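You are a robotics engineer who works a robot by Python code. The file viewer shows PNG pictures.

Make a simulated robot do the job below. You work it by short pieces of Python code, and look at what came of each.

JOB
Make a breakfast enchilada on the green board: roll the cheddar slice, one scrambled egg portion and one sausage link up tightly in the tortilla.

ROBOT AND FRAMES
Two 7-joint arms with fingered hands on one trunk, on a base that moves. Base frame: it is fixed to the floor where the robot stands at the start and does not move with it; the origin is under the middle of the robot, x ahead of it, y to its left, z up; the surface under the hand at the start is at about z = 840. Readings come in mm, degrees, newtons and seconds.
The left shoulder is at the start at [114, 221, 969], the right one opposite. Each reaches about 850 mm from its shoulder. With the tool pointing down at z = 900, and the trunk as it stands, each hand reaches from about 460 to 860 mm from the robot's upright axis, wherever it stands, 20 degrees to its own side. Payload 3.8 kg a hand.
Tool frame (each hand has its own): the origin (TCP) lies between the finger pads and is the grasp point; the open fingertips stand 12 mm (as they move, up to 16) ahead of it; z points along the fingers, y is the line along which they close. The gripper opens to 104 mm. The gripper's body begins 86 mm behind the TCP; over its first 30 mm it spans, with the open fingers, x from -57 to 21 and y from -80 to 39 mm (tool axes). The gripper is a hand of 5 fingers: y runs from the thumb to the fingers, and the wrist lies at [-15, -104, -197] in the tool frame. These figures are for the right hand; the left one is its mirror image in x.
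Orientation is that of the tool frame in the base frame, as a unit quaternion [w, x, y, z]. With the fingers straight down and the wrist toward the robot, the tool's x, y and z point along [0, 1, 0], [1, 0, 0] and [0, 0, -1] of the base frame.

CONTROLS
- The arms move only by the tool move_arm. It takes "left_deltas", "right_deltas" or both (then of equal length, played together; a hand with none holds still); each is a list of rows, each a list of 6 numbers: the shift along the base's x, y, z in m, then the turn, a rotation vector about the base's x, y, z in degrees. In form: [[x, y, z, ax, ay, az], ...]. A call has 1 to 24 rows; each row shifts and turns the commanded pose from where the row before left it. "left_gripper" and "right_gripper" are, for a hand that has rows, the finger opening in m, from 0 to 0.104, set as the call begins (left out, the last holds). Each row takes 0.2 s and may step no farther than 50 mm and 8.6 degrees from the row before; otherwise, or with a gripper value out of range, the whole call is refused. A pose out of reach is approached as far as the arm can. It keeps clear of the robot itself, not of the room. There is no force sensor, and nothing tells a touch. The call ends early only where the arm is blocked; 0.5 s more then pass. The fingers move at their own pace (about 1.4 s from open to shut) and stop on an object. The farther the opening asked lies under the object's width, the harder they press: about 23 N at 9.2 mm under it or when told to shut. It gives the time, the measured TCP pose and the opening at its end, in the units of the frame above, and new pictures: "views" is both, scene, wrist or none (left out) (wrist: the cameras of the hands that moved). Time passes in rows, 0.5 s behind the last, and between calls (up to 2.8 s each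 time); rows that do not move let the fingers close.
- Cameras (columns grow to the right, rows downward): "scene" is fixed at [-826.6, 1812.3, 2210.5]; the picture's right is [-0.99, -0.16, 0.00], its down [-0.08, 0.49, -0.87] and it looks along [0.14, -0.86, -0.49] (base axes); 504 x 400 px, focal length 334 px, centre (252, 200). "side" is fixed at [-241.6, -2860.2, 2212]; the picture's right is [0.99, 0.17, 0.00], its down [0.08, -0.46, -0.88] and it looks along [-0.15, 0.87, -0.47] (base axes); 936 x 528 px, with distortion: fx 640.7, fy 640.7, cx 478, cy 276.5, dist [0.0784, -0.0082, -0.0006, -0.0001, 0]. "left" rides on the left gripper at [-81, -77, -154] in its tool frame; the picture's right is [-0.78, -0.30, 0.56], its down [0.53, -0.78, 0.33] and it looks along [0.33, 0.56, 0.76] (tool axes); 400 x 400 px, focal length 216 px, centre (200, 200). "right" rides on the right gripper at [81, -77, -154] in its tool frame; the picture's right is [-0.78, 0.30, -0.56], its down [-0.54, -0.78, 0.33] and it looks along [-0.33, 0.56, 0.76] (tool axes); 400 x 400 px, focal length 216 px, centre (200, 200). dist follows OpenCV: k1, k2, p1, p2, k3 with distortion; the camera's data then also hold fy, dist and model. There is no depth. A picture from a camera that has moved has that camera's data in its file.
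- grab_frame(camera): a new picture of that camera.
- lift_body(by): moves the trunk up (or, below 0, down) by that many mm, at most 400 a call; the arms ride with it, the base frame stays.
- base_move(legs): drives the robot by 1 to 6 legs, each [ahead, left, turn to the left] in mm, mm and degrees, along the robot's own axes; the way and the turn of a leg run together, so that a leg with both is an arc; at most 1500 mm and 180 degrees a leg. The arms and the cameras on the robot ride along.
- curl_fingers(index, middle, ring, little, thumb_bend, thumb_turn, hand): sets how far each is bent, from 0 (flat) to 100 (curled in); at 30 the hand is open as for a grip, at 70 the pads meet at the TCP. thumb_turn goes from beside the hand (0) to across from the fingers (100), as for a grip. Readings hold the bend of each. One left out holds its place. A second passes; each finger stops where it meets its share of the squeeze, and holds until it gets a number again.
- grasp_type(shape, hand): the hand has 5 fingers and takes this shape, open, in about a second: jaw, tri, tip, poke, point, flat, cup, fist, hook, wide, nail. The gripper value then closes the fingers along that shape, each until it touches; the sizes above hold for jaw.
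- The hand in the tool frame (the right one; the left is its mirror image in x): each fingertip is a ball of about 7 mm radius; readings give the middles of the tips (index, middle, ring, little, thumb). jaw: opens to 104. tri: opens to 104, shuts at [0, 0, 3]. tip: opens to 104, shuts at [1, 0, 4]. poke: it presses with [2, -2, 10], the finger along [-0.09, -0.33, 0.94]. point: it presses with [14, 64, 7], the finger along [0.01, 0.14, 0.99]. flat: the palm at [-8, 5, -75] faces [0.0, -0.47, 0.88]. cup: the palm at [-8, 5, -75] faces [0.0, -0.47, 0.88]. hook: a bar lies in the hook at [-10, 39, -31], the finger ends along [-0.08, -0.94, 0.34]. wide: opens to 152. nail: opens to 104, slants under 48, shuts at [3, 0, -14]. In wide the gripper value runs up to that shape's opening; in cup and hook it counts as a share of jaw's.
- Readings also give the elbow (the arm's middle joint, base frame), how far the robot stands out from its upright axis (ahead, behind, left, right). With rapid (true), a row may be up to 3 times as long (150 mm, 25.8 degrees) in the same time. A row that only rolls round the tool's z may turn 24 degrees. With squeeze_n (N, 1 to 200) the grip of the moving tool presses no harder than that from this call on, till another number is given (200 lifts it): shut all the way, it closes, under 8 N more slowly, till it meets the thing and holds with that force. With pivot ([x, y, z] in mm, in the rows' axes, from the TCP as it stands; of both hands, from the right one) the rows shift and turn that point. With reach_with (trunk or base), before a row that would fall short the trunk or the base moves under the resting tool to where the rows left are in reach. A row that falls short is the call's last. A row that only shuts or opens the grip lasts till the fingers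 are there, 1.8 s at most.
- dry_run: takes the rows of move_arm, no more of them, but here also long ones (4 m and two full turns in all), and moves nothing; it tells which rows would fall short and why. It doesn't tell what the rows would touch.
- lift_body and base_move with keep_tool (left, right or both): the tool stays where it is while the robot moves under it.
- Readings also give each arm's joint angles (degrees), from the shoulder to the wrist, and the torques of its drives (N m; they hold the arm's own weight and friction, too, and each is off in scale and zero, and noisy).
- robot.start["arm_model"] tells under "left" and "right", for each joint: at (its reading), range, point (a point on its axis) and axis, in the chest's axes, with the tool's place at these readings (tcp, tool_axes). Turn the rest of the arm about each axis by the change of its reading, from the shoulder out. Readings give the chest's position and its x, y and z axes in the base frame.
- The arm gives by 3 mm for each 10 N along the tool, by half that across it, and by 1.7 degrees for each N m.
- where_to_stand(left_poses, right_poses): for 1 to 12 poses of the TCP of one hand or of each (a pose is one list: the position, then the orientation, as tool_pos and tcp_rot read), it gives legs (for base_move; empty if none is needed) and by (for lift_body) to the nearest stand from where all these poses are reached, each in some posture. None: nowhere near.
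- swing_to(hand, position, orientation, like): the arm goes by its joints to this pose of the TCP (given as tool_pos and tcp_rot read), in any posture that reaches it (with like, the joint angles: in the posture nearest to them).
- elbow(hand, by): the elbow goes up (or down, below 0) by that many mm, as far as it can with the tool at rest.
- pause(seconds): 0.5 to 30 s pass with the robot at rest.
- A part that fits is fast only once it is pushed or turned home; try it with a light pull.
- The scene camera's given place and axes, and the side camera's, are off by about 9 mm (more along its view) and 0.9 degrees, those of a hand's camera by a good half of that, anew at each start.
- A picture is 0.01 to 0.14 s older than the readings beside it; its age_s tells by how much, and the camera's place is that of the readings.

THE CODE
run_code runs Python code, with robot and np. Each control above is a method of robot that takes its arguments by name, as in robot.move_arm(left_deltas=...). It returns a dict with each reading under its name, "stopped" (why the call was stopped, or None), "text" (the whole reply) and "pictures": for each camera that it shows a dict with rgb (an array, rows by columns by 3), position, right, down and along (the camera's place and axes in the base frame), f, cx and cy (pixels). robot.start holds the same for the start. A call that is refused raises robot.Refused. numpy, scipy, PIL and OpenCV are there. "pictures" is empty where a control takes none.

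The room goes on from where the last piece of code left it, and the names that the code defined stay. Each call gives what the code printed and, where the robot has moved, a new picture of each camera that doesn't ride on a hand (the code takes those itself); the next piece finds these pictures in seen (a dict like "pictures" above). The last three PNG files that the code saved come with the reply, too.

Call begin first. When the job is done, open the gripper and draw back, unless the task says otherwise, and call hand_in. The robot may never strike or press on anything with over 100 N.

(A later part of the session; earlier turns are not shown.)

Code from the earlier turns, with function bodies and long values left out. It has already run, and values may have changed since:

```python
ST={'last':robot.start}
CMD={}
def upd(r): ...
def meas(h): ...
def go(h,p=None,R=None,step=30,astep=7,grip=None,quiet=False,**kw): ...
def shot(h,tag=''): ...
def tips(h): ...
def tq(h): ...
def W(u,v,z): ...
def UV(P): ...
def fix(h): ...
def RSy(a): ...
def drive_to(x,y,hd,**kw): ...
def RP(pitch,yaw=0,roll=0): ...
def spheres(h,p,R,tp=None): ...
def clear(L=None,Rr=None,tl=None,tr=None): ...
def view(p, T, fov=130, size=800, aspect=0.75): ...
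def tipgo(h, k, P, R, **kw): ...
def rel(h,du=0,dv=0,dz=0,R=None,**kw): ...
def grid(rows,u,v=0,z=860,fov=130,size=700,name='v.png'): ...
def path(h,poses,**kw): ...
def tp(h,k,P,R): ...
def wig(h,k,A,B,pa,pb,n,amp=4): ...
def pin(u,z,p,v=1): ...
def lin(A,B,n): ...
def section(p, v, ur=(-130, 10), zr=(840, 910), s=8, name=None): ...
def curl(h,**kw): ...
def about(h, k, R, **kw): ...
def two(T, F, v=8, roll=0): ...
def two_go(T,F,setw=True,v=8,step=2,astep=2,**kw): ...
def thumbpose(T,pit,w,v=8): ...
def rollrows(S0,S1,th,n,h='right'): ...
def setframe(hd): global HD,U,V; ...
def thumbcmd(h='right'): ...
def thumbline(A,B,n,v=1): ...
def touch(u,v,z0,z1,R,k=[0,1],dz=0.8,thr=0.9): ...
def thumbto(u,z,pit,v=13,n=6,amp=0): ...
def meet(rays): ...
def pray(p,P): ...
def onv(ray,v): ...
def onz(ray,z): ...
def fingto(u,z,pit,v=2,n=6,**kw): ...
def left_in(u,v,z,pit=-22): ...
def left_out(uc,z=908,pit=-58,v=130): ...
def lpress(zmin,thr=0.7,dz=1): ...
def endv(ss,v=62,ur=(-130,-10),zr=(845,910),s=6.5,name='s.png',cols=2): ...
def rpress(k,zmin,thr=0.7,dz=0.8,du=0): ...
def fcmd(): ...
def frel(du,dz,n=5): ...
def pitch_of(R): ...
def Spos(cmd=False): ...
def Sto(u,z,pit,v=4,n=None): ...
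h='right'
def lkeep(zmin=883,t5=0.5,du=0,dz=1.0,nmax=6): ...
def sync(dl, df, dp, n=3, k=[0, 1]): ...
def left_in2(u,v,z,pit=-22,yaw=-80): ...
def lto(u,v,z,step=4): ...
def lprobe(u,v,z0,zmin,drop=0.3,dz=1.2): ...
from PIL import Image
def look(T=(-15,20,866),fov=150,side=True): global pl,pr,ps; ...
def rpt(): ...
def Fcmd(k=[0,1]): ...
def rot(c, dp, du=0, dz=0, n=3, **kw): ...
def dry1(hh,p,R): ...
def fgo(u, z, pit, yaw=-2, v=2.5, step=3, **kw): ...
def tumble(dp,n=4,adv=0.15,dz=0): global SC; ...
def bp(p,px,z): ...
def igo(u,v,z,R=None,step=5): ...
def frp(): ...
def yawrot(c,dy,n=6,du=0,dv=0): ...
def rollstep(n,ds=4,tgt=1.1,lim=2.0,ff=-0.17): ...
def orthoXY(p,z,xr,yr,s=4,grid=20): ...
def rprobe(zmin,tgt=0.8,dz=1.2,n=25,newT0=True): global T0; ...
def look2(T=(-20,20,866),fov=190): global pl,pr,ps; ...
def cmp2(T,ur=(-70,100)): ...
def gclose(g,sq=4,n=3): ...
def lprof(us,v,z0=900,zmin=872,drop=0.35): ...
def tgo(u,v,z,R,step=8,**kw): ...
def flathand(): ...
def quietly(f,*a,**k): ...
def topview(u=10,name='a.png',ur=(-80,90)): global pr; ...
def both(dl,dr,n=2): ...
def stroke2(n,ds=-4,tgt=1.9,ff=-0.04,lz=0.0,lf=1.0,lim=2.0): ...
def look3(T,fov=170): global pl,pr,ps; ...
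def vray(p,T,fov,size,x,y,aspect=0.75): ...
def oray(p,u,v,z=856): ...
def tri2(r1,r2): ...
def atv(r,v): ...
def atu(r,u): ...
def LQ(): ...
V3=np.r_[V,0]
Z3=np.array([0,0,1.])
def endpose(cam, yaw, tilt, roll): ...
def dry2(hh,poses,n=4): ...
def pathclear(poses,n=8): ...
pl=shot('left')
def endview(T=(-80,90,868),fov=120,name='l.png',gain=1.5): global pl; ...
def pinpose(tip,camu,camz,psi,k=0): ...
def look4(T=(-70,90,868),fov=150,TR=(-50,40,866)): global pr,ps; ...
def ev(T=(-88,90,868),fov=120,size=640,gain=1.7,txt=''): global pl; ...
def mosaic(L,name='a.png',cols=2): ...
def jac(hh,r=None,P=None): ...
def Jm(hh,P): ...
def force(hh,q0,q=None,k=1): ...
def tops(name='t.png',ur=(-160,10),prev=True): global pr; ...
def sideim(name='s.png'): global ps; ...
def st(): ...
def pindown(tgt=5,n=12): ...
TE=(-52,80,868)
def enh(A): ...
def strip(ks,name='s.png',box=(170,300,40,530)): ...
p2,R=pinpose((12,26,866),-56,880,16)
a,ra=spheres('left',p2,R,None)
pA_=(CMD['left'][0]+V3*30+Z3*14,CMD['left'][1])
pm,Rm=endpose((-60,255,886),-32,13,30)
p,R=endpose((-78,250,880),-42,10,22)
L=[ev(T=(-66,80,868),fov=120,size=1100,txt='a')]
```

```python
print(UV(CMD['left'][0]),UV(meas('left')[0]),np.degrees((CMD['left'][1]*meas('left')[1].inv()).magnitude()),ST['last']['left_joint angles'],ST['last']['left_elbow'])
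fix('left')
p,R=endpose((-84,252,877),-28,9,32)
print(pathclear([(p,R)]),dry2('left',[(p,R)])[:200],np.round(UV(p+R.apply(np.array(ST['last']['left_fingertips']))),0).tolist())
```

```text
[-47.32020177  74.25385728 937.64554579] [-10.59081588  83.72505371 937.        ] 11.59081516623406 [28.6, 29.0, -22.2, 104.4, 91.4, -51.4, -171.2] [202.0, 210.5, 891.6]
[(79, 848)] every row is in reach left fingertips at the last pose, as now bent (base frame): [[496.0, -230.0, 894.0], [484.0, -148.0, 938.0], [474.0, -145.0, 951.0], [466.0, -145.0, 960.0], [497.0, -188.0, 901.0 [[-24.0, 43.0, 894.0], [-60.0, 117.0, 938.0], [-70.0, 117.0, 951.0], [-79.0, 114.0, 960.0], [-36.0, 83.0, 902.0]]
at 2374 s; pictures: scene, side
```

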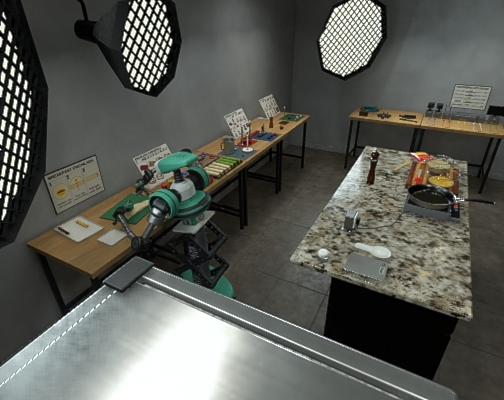

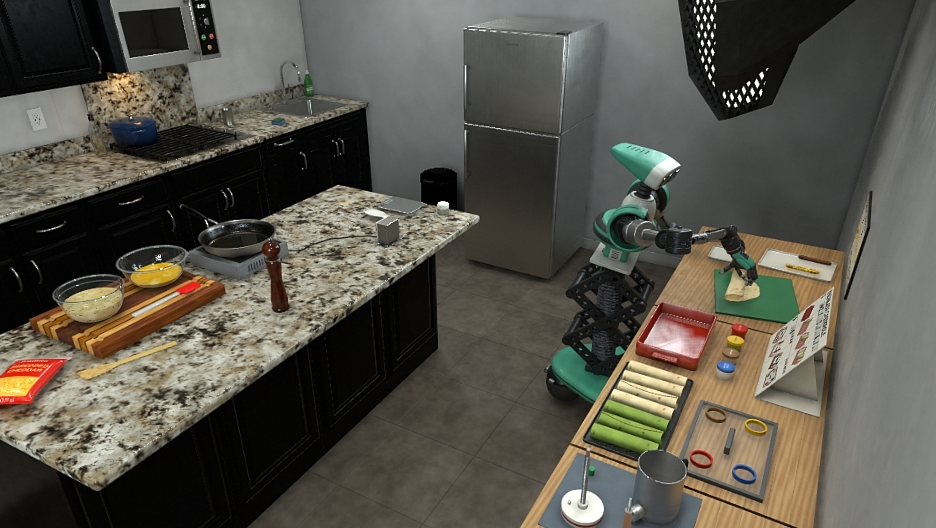

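```python
p,R=pinpose((-12,45,886),-86,877,24)
a,ra=spheres('left',p,R,None); print(np.round(UV(a[[3,7,32,33,34,35,56]])).tolist(),pathclear([(p,R)]),dry2('left',[(p,R)])[:60])
go('left',p,R,step=6,astep=4,quiet=True); print(st(),np.round(UV(meas('left')[0])-UV(CMD['left'][0]),1),ST['last']['left_joint angles'])
L=[ev(T=(-66,80,868),fov=110,size=1100,txt='a')]; print(UV(pl['position']))
rel('left',du=22,step=5,quiet=True); L.append(ev(T=(-66,80,868),fov=110,size=1100,txt='b')); print(UV(pl['position']))
mosaic(L,cols=1)
```

```text
[[-43.0, 66.0, 903.0], [-56.0, 119.0, 919.0], [-19.0, 86.0, 892.0], [-13.0, 111.0, 900.0], [-6.0, 135.0, 907.0], [1.0, 160.0, 914.0], [-92.0, 263.0, 876.0]] [(79, 849)] every row is in reach left fingertips at the last pose, as n
R [-22.9 -47.7 930.9] th [-128.1  -62.3  948.1] F [ 2.2 -0.2 -0.7] b [52.0, 52.0, 53.0] 2.0 | L [ -7.7  44.7 886.9] F [ 0.4 -0.9 -0.5] [ 4.1 -0.1  0.6] [40.5, 25.5, -25.0, 87.5, 95.5, -60.6, -136.0]
[-80.76486739 247.74082127 874.01875909]
[-60.4007024  247.21174747 873.51971201]
at 2378 s; pictures: scene, side, a.png
```

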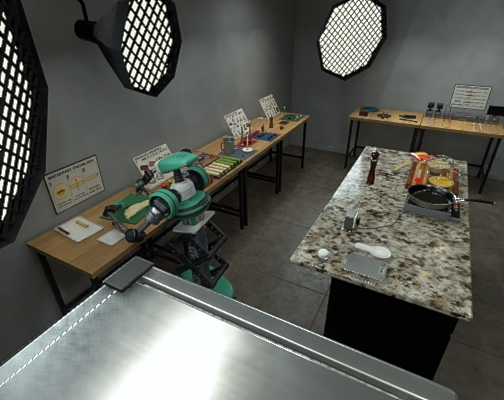

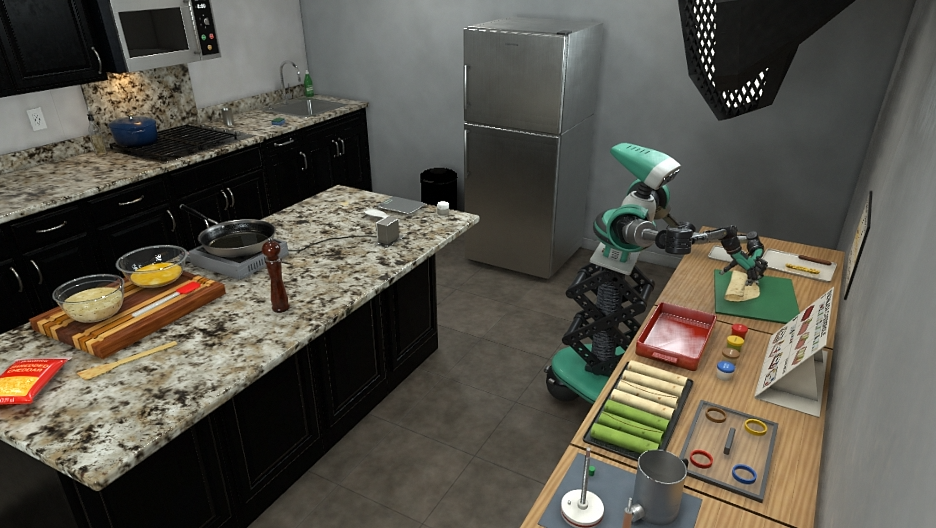

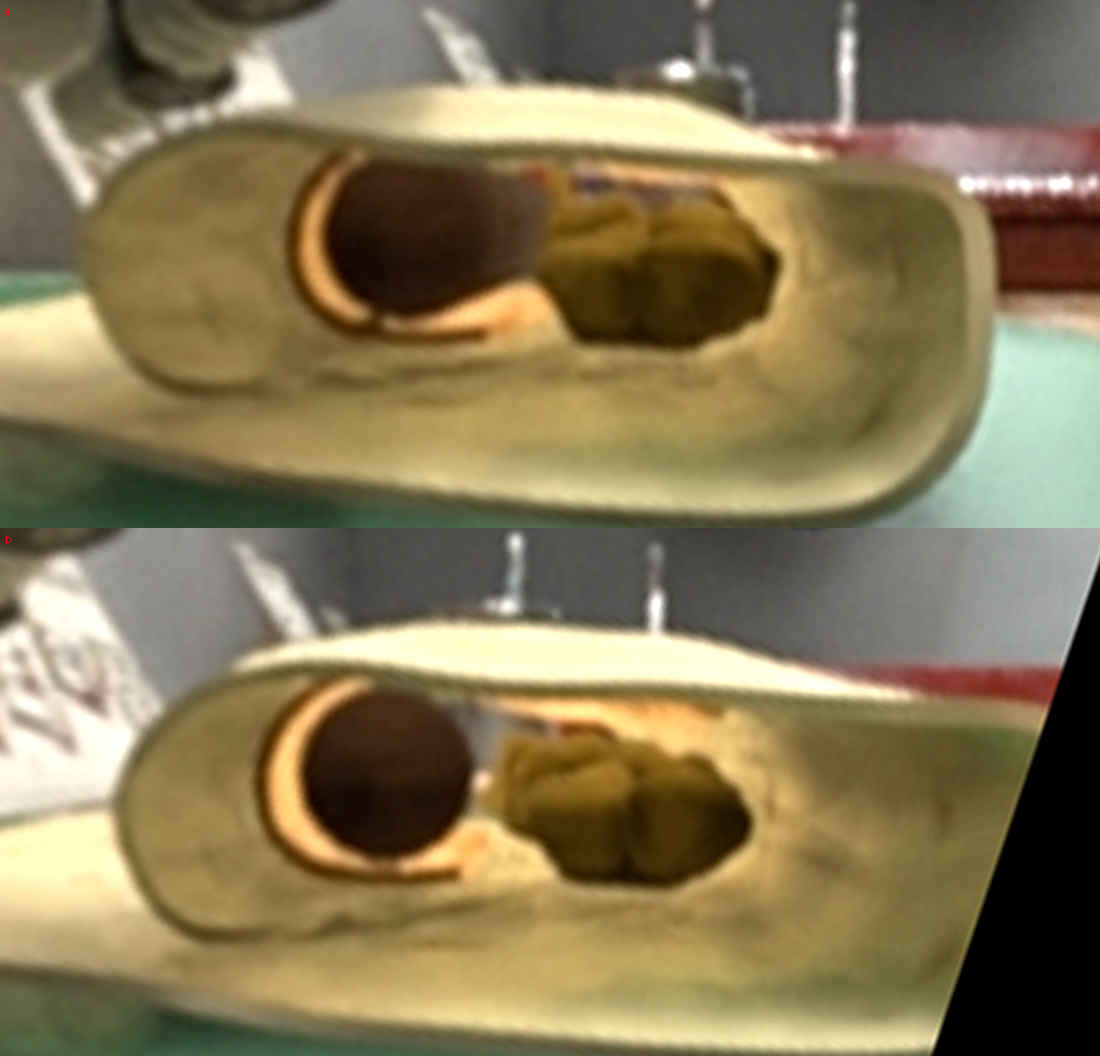

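```python
fix('left')
p1,R1=pinpose((14,20,882),-70,884,20); p2,R2=pinpose((14,10,866),-70,882,20)
a,ra=spheres('left',p2,R2,None); print(np.round(UV(a[[3,7,32,33,34,35,40,41,42,56]])).tolist(),pathclear([(p1,R1),(p2,R2)]))
go('left',p1,R1,step=6,astep=3,quiet=True); go('left',p2,R2,step=4,astep=3,quiet=True)
lto(14,9,865); QL0=LQ(); pindown()
for tgt in [(-22,0,905),(-22,14,880),(-22,16,863)]:
    print(clear(L=meas('left'),Rr=tp(h,0,W(*tgt),RP(5,0,4))))
TE=(-66,80,868); mosaic([ev(T=TE,fov=110,size=1100)],cols=1); print(UV(pl['position']))
```

```text
[[-16.0, 28.0, 888.0], [-29.0, 78.0, 909.0], [5.0, 50.0, 876.0], [12.0, 74.0, 885.0], [18.0, 98.0, 894.0], [24.0, 123.0, 902.0], [-27.0, 91.0, 923.0], [-26.0, 114.0, 928.0], [-24.0, 138.0, 934.0], [-77.0, 224.0, 883.0]] [(72, 848), (68, 856)]
pin [ 13.9   8.1 859.5] [ 0.3 -0.5 -6.6] 9
(14, 4, 0, 848, 894)
(-8, 4, 0, 848, 869)
(-11, 4, 1, 848, 852)
[-68.82171122 208.42025856 869.68841983]
at 2386 s; pictures: scene, side, a.png
```

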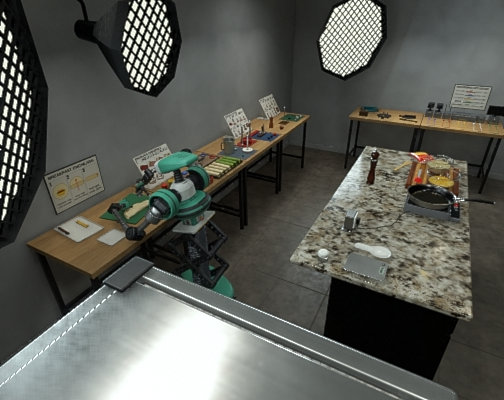

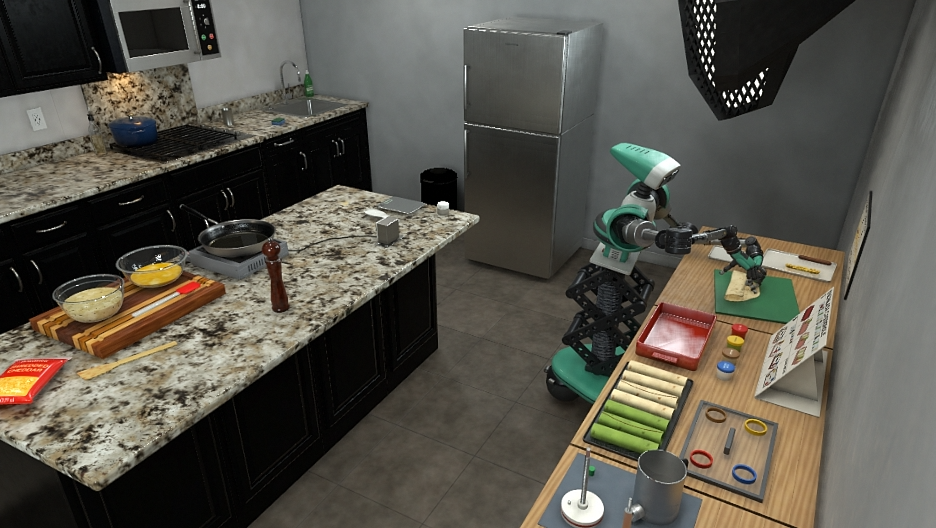

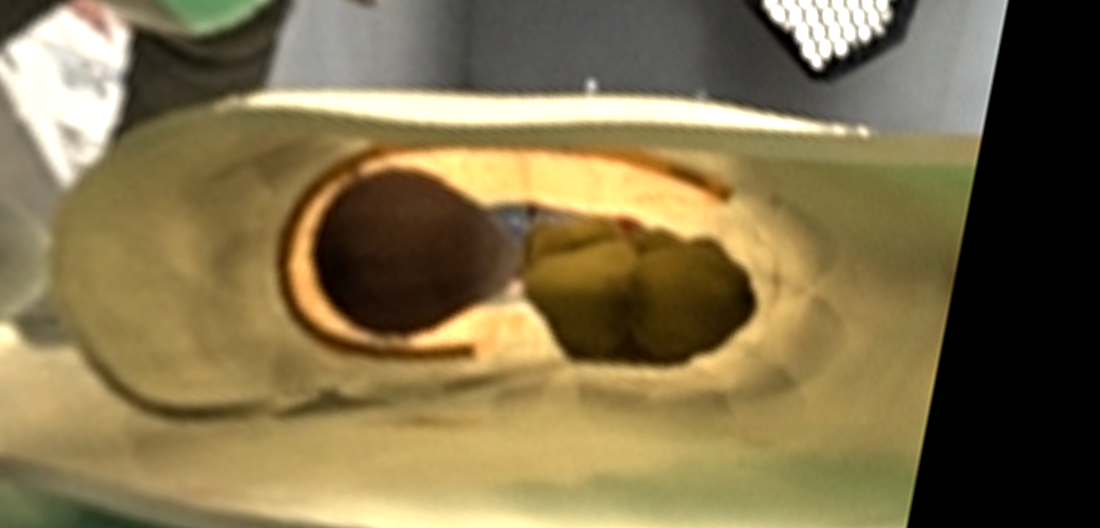

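```python
fix(h); igo(-22,-20,915,RP(5,0,4),step=10); igo(-22,6,900,step=6); igo(-22,8,880,step=5); print(st()); Q0=ST['last']['right_joint torques']
igo(-22,9,868,step=3); igo(-23,10,862.8,step=2); print(st(),np.round(UV(tips(h)),1).tolist())
Q0=ST['last']['right_joint torques']; pr=shot('right')
L=[ev(T=TE,fov=110,txt='0')]
for i in range(5):
    z=UV(tips(h))[1,2]
    rel(h,du=-2.8,dv=0.8,dz=float(np.clip(861.0-z,-0.8,0.8))*0.7,step=1.4,quiet=True); print(st()); L.append(ev(T=TE,fov=110,txt=str(i+1)))
    if force(h,Q0)[0]<-3.8: break
mosaic(L); tops(ur=(-120,50)); strip((0,len(L)//2,len(L)-1),box=(170,300,90,580))
```

```text
R [-23.6   7.5 878.8] th [-128.7   -6.6  896.9] F [ 1.6 -0.8  0.5] b [52.0, 52.0, 53.0] 1.0 | L [ 15.1   8.  860.2] F [ 0.2 -0.6 -7.2]
R [-21.6  10.  863.5] th [-126.7   -4.2  881.6] F [0.1 0.4 0. ] b [52.0, 52.0, 53.0] 1.0 | L [ 13.3   7.1 859.9] F [-0.2 -0.3 -6.8] [[-21.6, 10.0, 863.5], [-22.3, -7.6, 862.1], [-23.0, -23.4, 865.4], [-9.9, -39.5, 874.9], [-126.7, -4.2, 881.6]]
R [-23.6   8.1 862.4] th [-127.2   -4.6  880.5] F [-2.2 -0.9  2.1] b [52.0, 52.0, 53.0] 1.0 | L [ 13.4   7.1 859.8] F [-0.8  0.2 -6.5]
R [-26.1  10.8 862.1] th [-131.3   -3.   880.8] F [-1.4 -0.5  1. ] b [52.0, 52.0, 53.0] 1.0 | L [ 13.4   7.  859.8] F [ 0.1 -0.4 -6.9]
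R [-28.5  11.4 860.9] th [-133.6   -2.5  879.6] F [-2.6 -0.7  1.4] b [52.0, 52.0, 53.0] 1.0 | L [ 13.4   6.9 859.9] F [ 0.1 -0.3 -6.9]
R [-30.8  12.  862. ] th [-135.9   -1.9  880.7] F [-2.7 -0.4  1.5] b [52.0, 52.0, 53.0] 1.0 | L [ 13.3   6.9 859.9] F [ 0.1 -0.2 -6.8]
R [-33.3  11.8 862.4] th [-138.4   -2.1  881. ] F [-2.8 -0.2  0.6] b [51.0, 52.0, 53.0] 1.0 | L [ 13.3   6.9 859.9] F [ 0.2 -0.4 -7. ]
at 2397 s; pictures: scene, side, a.png, t.png, s.png
```

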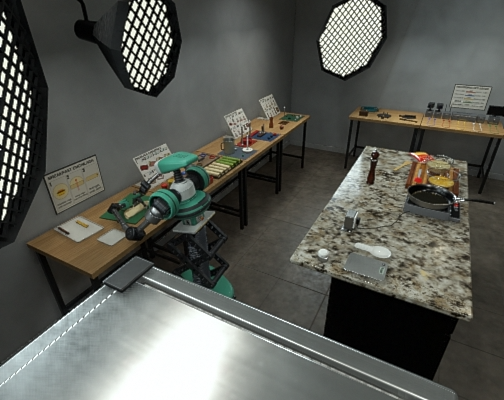

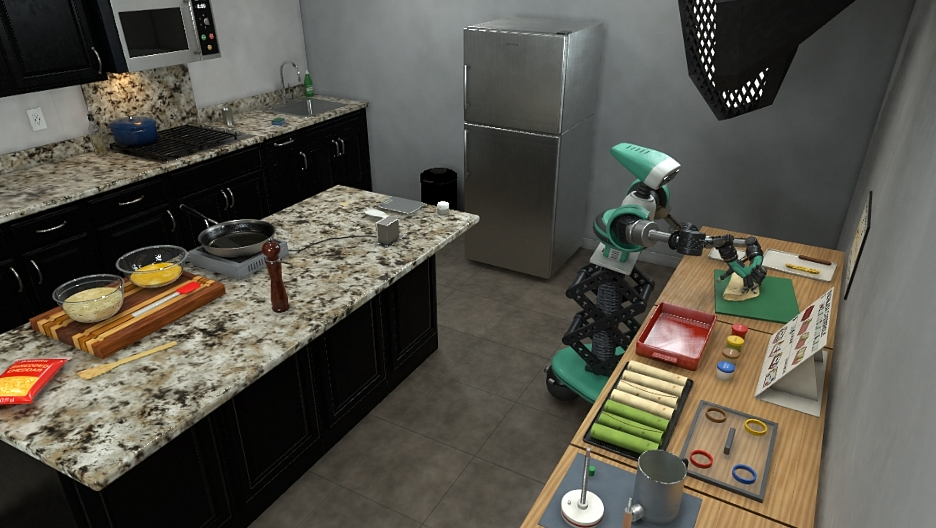

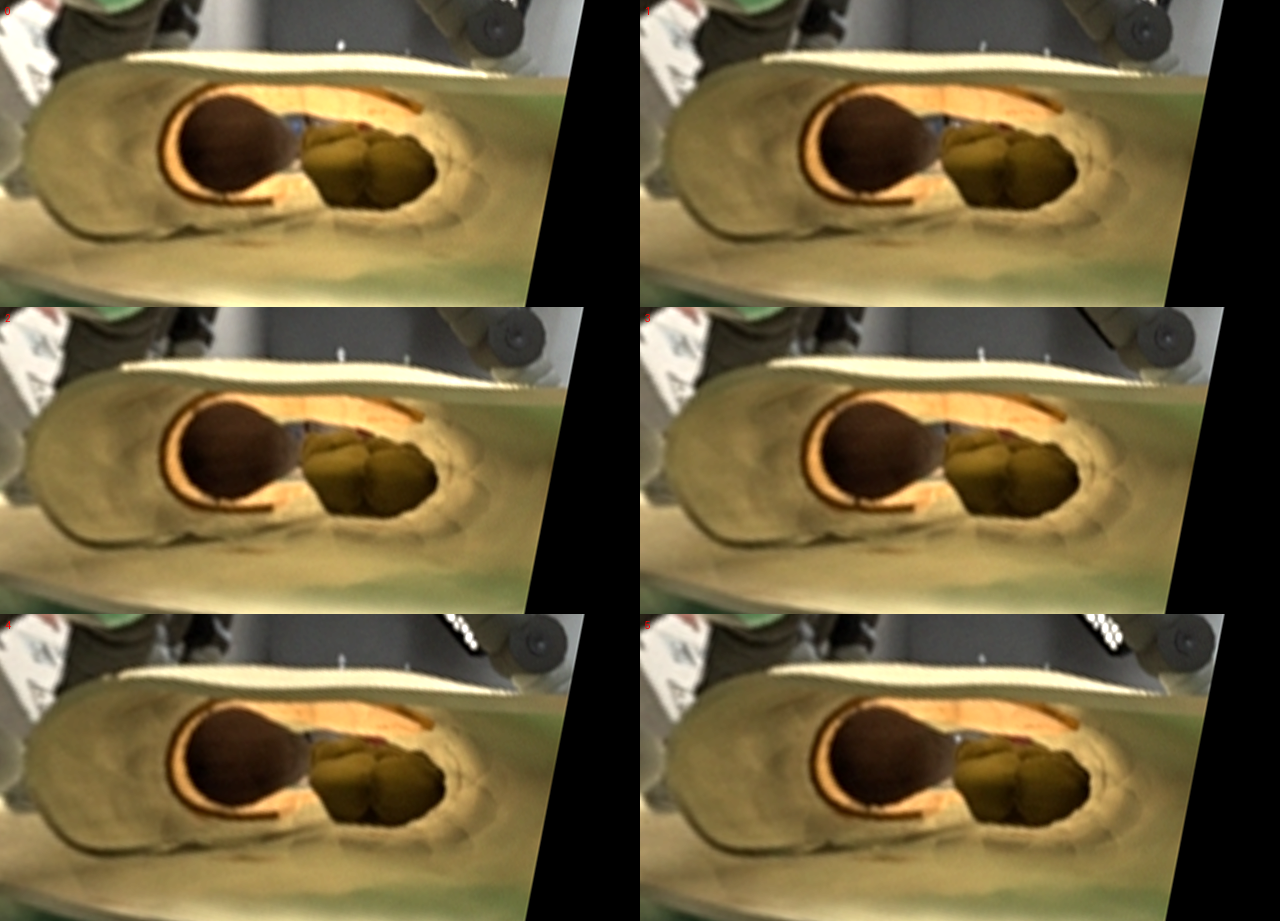

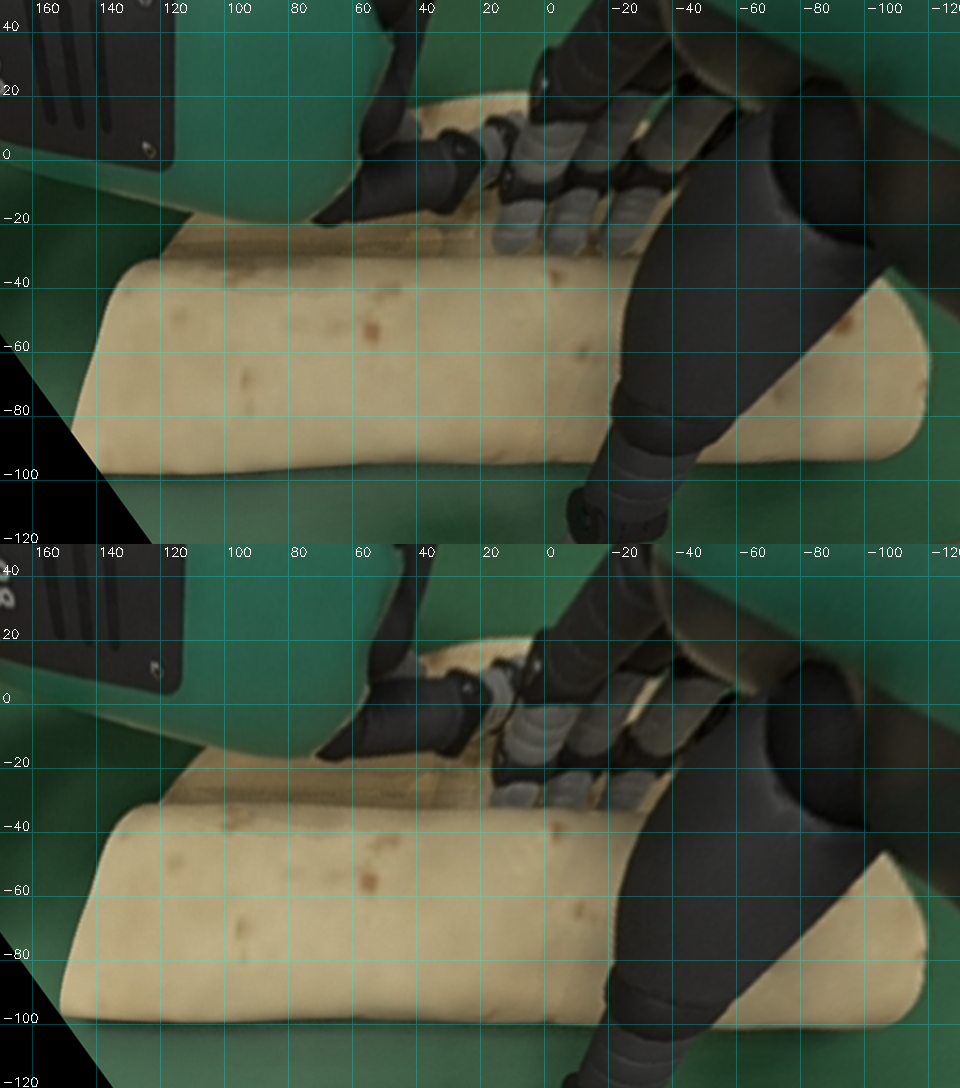

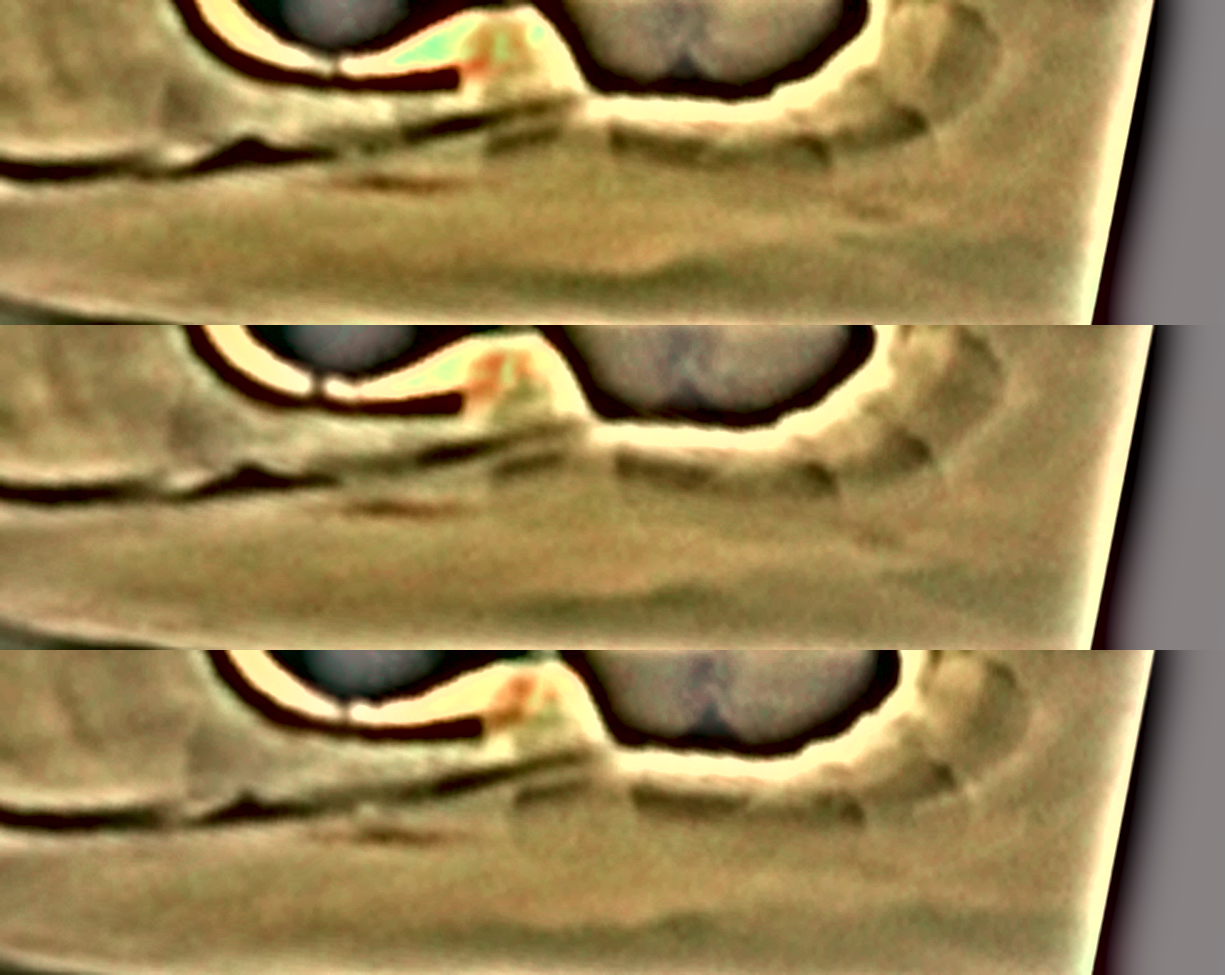

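```python
rel(h,du=7,dz=0.5,step=2,quiet=True); rel(h,dv=11,step=3,quiet=True); print(st()); pr=shot('right'); Q0=ST['last']['right_joint torques']
L=[ev(T=TE,fov=110,txt='0')]
for i in range(7):
    z=UV(tips(h))[1,2]
    rel(h,du=-2.8,dv=0.3,dz=float(np.clip(861.0-z,-0.8,0.8))*0.7,step=1.4,quiet=True); print(st()); L.append(ev(T=TE,fov=110,txt=str(i+1)))
    if force(h,Q0)[0]<-4.0: break
mosaic(L[::2]+([L[-1]] if len(L)%2==0 else [])); tops(ur=(-120,50)); strip((0,len(L)//2,len(L)-1),box=(170,300,90,580))
```

```text
R [-30.2  20.9 864.4] th [-133.     8.9  882.9] F [1.2 3.3 0.6] b [53.0, 52.0, 53.0] 1.0 | L [ 12.7   9.2 859.9] F [-0.4 -3.3 -6.6]
R [-30.5  19.9 863.9] th [-133.4    7.8  881.9] F [-0.9  0.7 -2.4] b [53.0, 52.0, 53.0] 1.0 | L [ 12.6   9.  859.3] F [-1.2 -2.9 -6.4]
R [-32.6  20.5 863.2] th [-136.9    7.9  880.5] F [-3.2  0.3 -1.5] b [52.0, 52.0, 53.0] 1.0 | L [ 13.    9.1 859.5] F [-0.8 -1.2 -6. ]
R [-34.4  22.8 862.8] th [-139.4    9.   880.6] F [-4.  -2.5 -1.5] b [52.0, 52.0, 52.0] 1.0 | L [ 12.5   9.3 859.8] F [ 1.  -0.8 -7.3]
R [-36.2  23.8 862.4] th [-142.     9.6  880.5] F [-6.  -3.  -1.3] b [51.0, 51.0, 52.0] 1.0 | L [ 12.7   9.2 859.6] F [ 0.8 -0.1 -7. ]
at 2404 s; pictures: scene, side, a.png, t.png, s.png
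```

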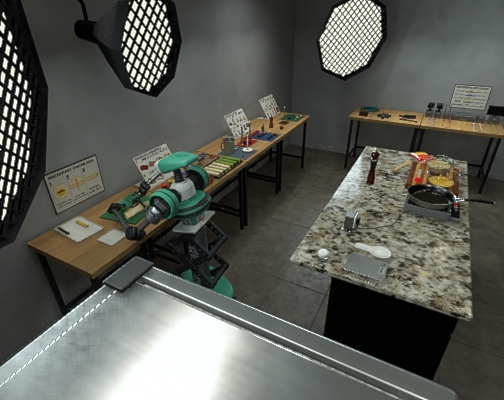

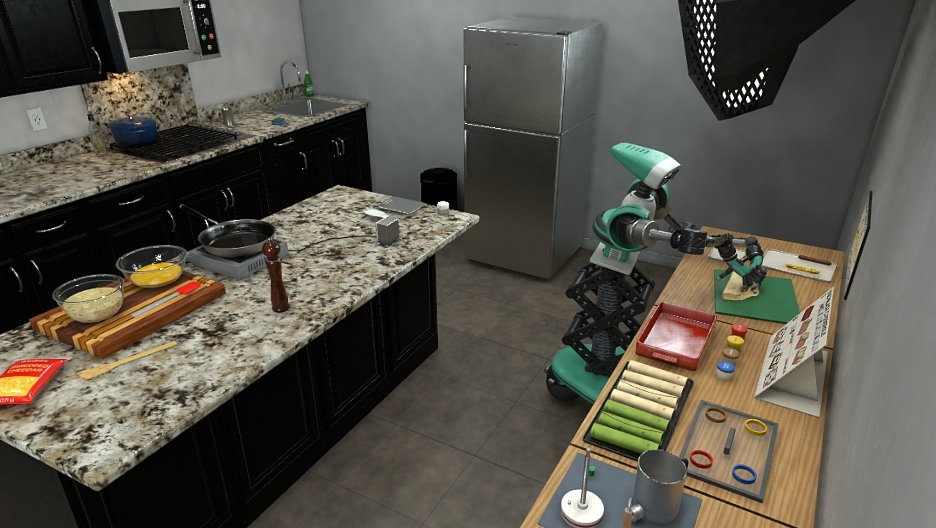

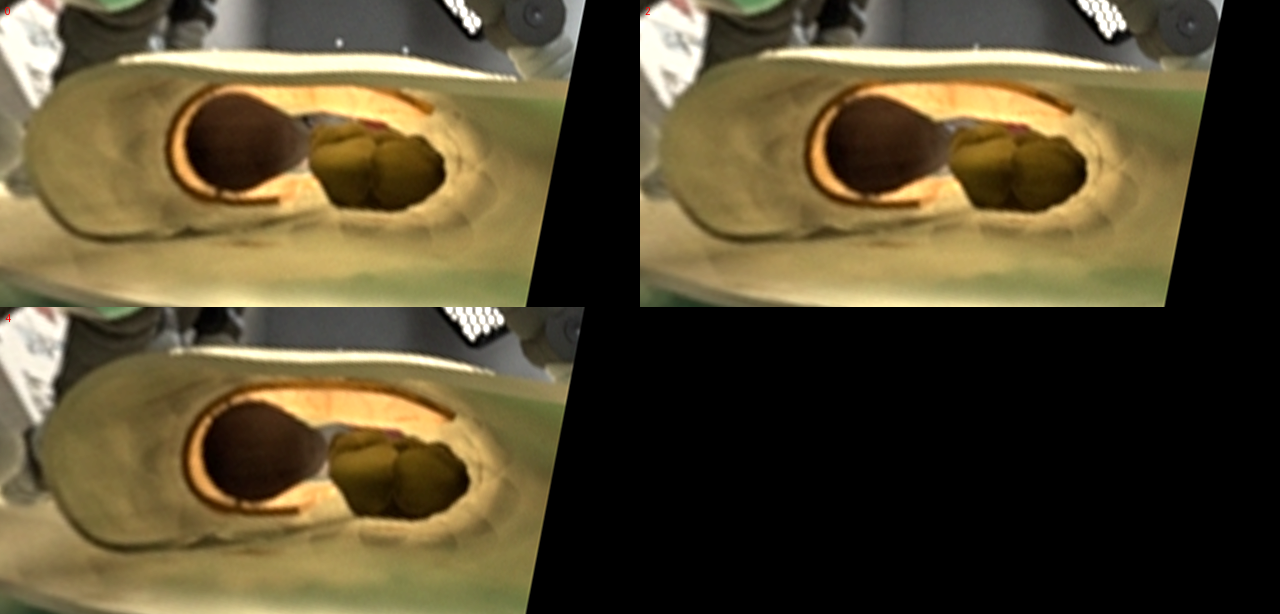

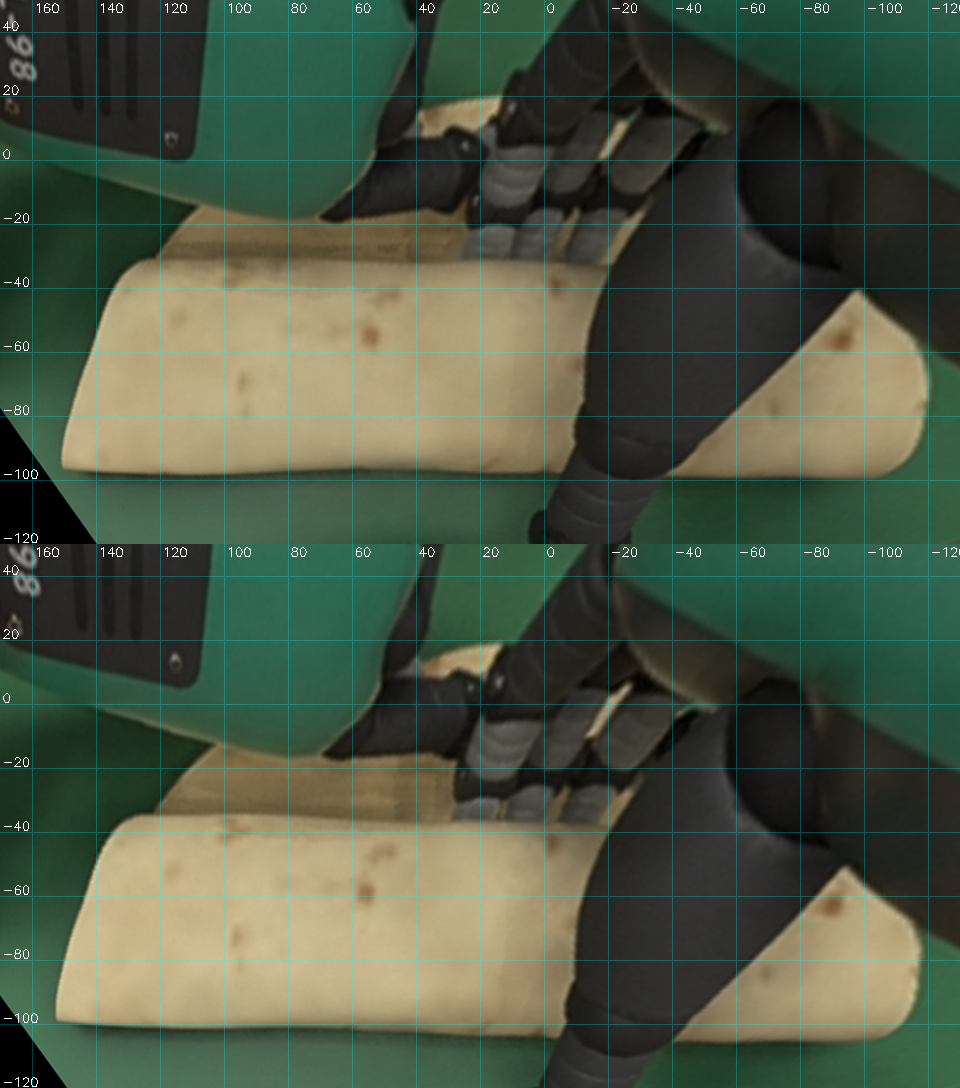

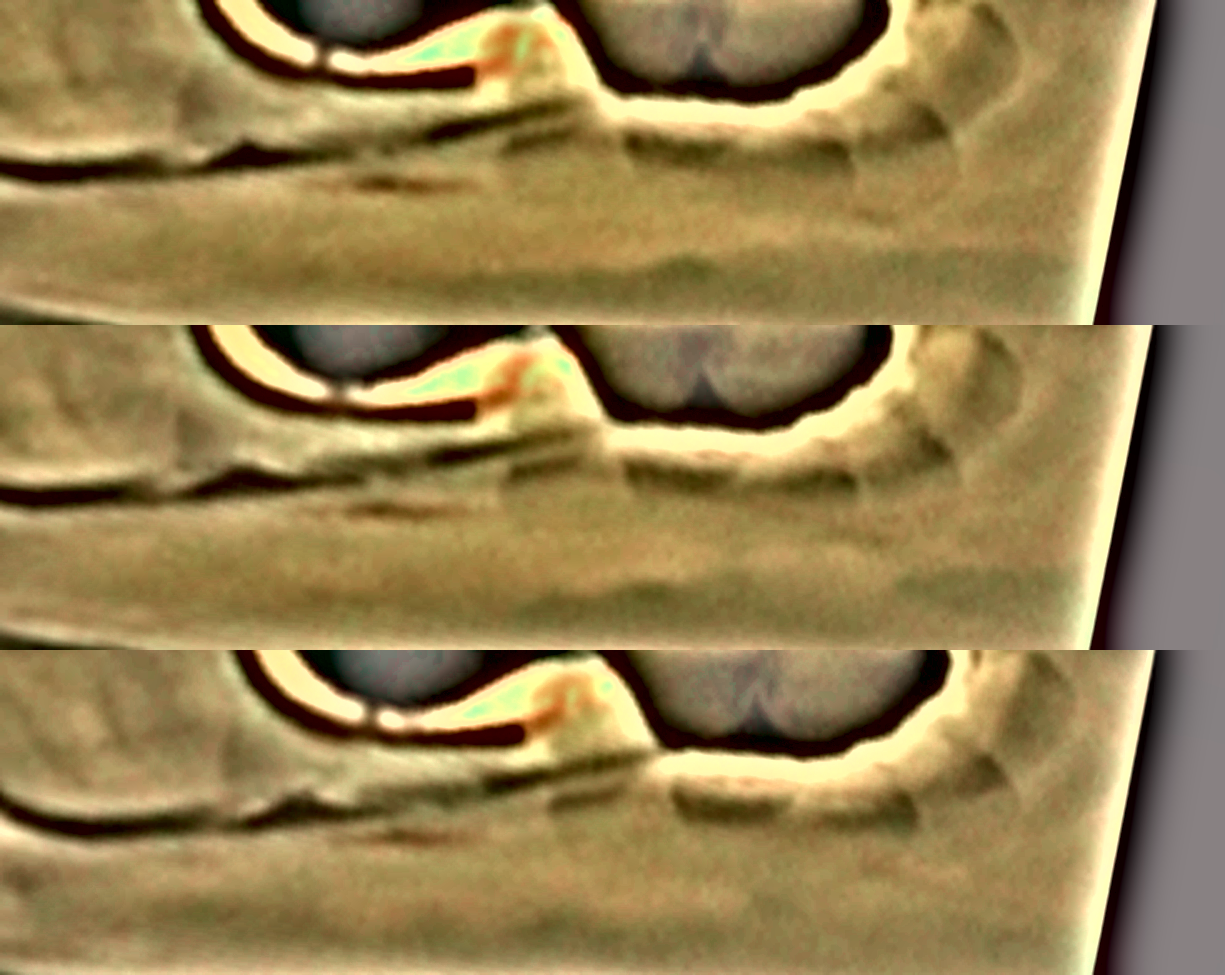

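```python
rel(h,du=3,dv=-2,step=1.5,quiet=True); rel(h,du=3,dv=-4,dz=0.5,step=1.5,quiet=True); rel(h,du=2,dv=-5,dz=1,step=2,quiet=True); rel(h,du=1,dv=-8,dz=2,step=3,quiet=True); print(st())
rel('left',dz=7,step=2,quiet=True); rel('left',du=3,dv=3,dz=4,step=2,quiet=True); print(st())
mosaic([ev(T=TE,fov=110,size=1100)],cols=1); print(UV(pl['position'])); tops(ur=(-120,50))
for psi in (8,14,20):
    pL=pinpose((23,8,859),-70,876,psi); a,ra=spheres('left',*pL,None)
    print(psi,np.round(UV(a[[3,7,32,33,34,35,56]])).tolist(),[clear(L=pL,Rr=tp(h,0,W(u,v,863),RP(18,0,4)))[:3] for u,v in ((-28,8),(-28,14),(-40,18))])
```

```text
R [-29.8   6.  865.3] th [-134.5   -8.2  883.1] F [-2.  -3.9 -0.2] b [52.0, 52.0, 53.0] 1.0 | L [ 12.1   7.5 859.3] F [ 0.7 -0.8 -7.1]
R [-29.3   6.  864.9] th [-134.    -8.2  882.7] F [-2.1 -3.6 -0.1] b [52.0, 52.0, 53.0] 1.0 | L [ 15.8  12.4 866.2] F [-0.1  0.1  0.2]
[-66.36129532 214.21613194 878.99485193]
8 [[-3.0, 26.0, 884.0], [-16.0, 77.0, 904.0], [14.0, 48.0, 867.0], [20.0, 73.0, 873.0], [26.0, 98.0, 879.0], [32.0, 124.0, 884.0], [-78.0, 217.0, 877.0]] [(-2, 4, 2), (-7, 4, 2), (-3, 4, 4)]
14 [[-5.0, 25.0, 882.0], [-19.0, 75.0, 903.0], [14.0, 48.0, 868.0], [19.0, 73.0, 876.0], [25.0, 97.0, 883.0], [31.0, 122.0, 890.0], [-78.0, 217.0, 877.0]] [(-3, 4, 2), (-8, 4, 2), (-3, 4, 4)]
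20 [[-7.0, 24.0, 880.0], [-23.0, 74.0, 902.0], [13.0, 47.0, 869.0], [18.0, 72.0, 878.0], [23.0, 96.0, 887.0], [28.0, 121.0, 896.0], [-78.0, 217.0, 877.0]] [(-3, 4, 2), (-8, 4, 2), (-4, 4, 2)]
at 2410 s; pictures: scene, side, a.png, t.png
```

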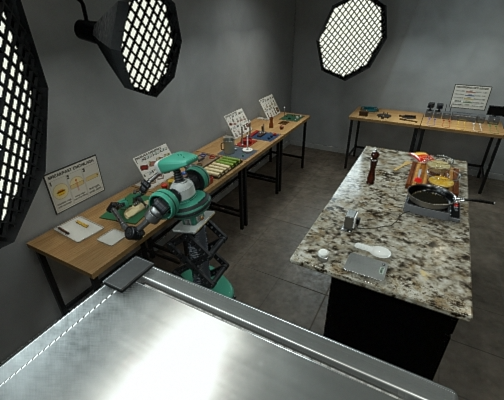

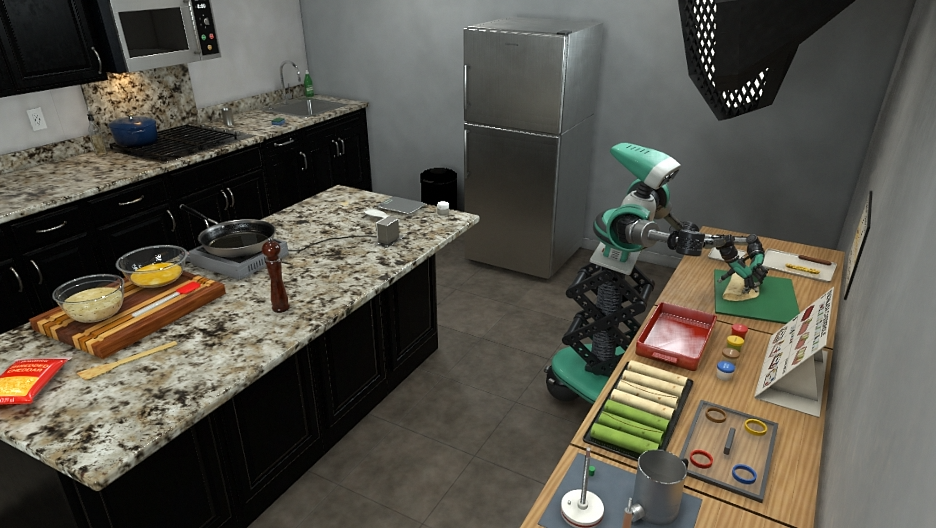

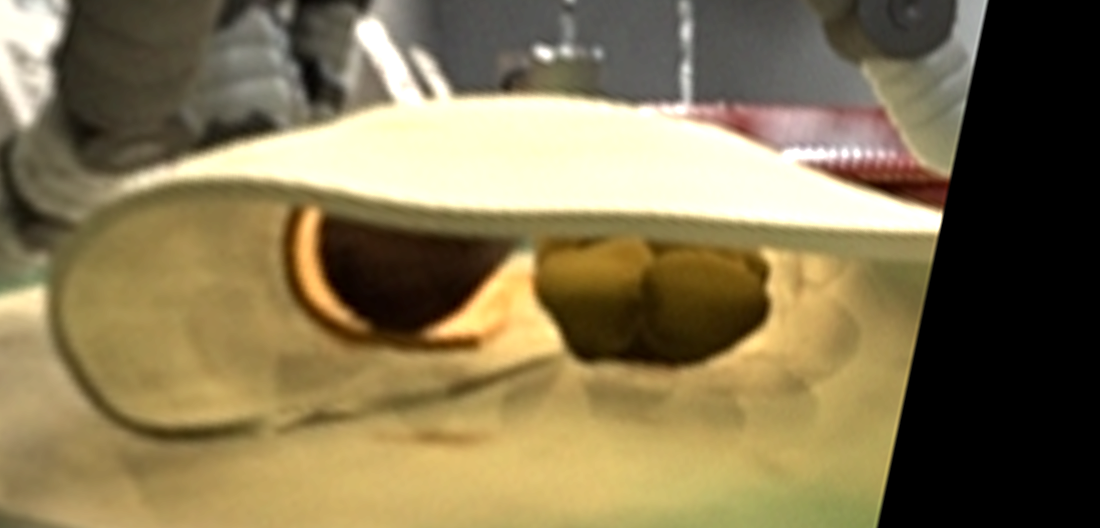

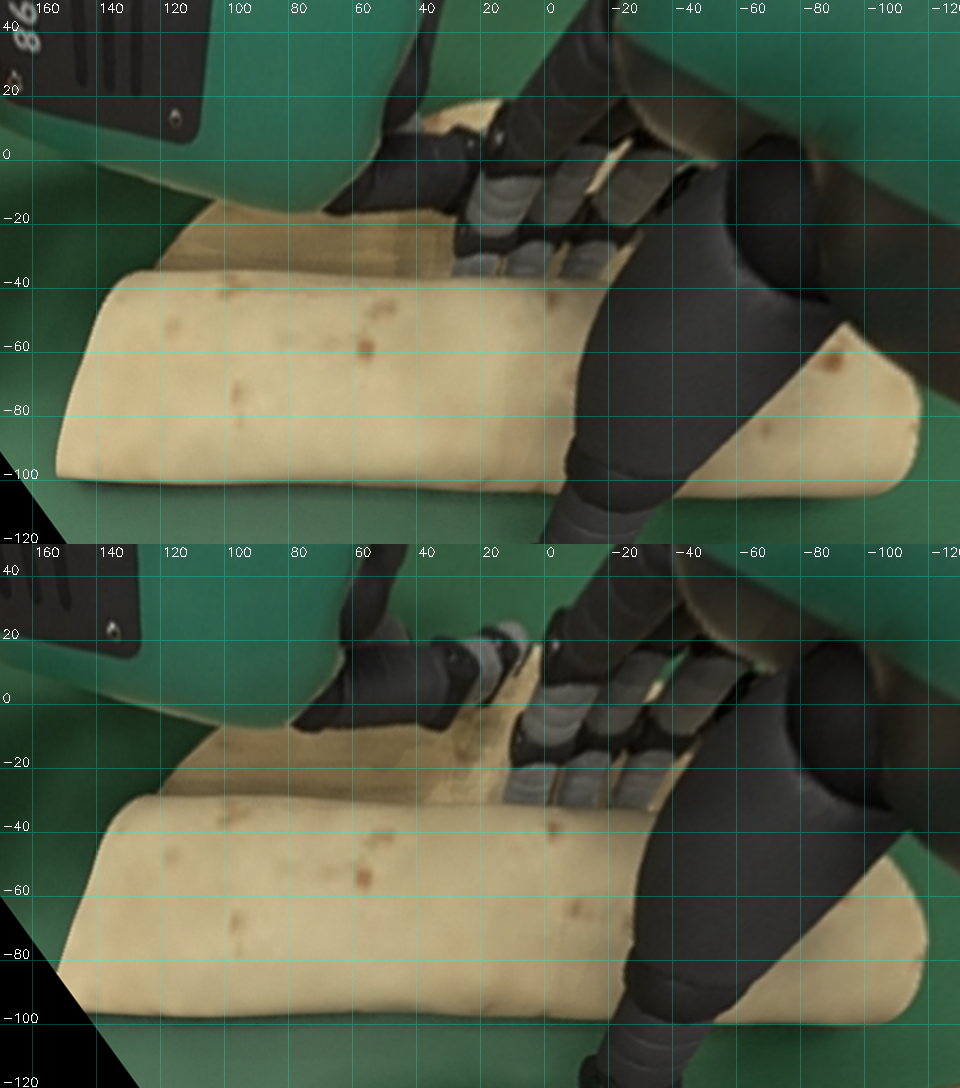

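```python
p2,R2=pinpose((22,9,866),-74,882,16); go('left',p2,R2,step=4,astep=3,quiet=True); lto(22,9,865); QL0=LQ(); pindown(tgt=4.5)
rel(h,du=2,dz=6,step=3,quiet=True); igo(-26,5,878,RP(18,3,4),step=4); Q0=ST['last']['right_joint torques']; print(st())
upd(robot.move_arm(right_deltas=[[0]*6],squeeze_n=25)); curl(h,thumb_bend=50); print(st(),np.round(UV(tips(h)),1).tolist())
TE=(-70,80,868); mosaic([ev(T=TE,fov=110,size=1100)],cols=1); print(UV(pl['position'])); tops(ur=(-120,50),prev=False); print(UV(pr['position']))
```

```text
pin [ 20.7   9.6 859.2] [ 0.3 -1.6 -4.6] 5
R [-26.3   3.9 877.9] th [-123.4  -15.   919.1] F [0. 0. 0.] b [52.0, 52.0, 53.0] 1.0 | L [ 21.    8.5 859. ] F [-1.1  0.  -4.8]
R [-26.1   4.  878.2] th [-87.8  -6.5 899.3] F [ 0.1  0.2 -0.4] b [52.0, 52.0, 53.0] 49.0 | L [ 21.    8.7 859. ] F [-0.1 -0.5 -5.3] [[-26.1, 4.0, 878.2], [-27.7, -13.6, 877.1], [-24.6, -29.0, 879.2], [-9.2, -44.4, 886.9], [-87.8, -6.5, 899.3]]
[-73.90990789 204.53176039 870.39127967]
[ -86.73786944   67.49826276 1068.40372021]
at 2418 s; pictures: scene, side, a.png, t.png
```

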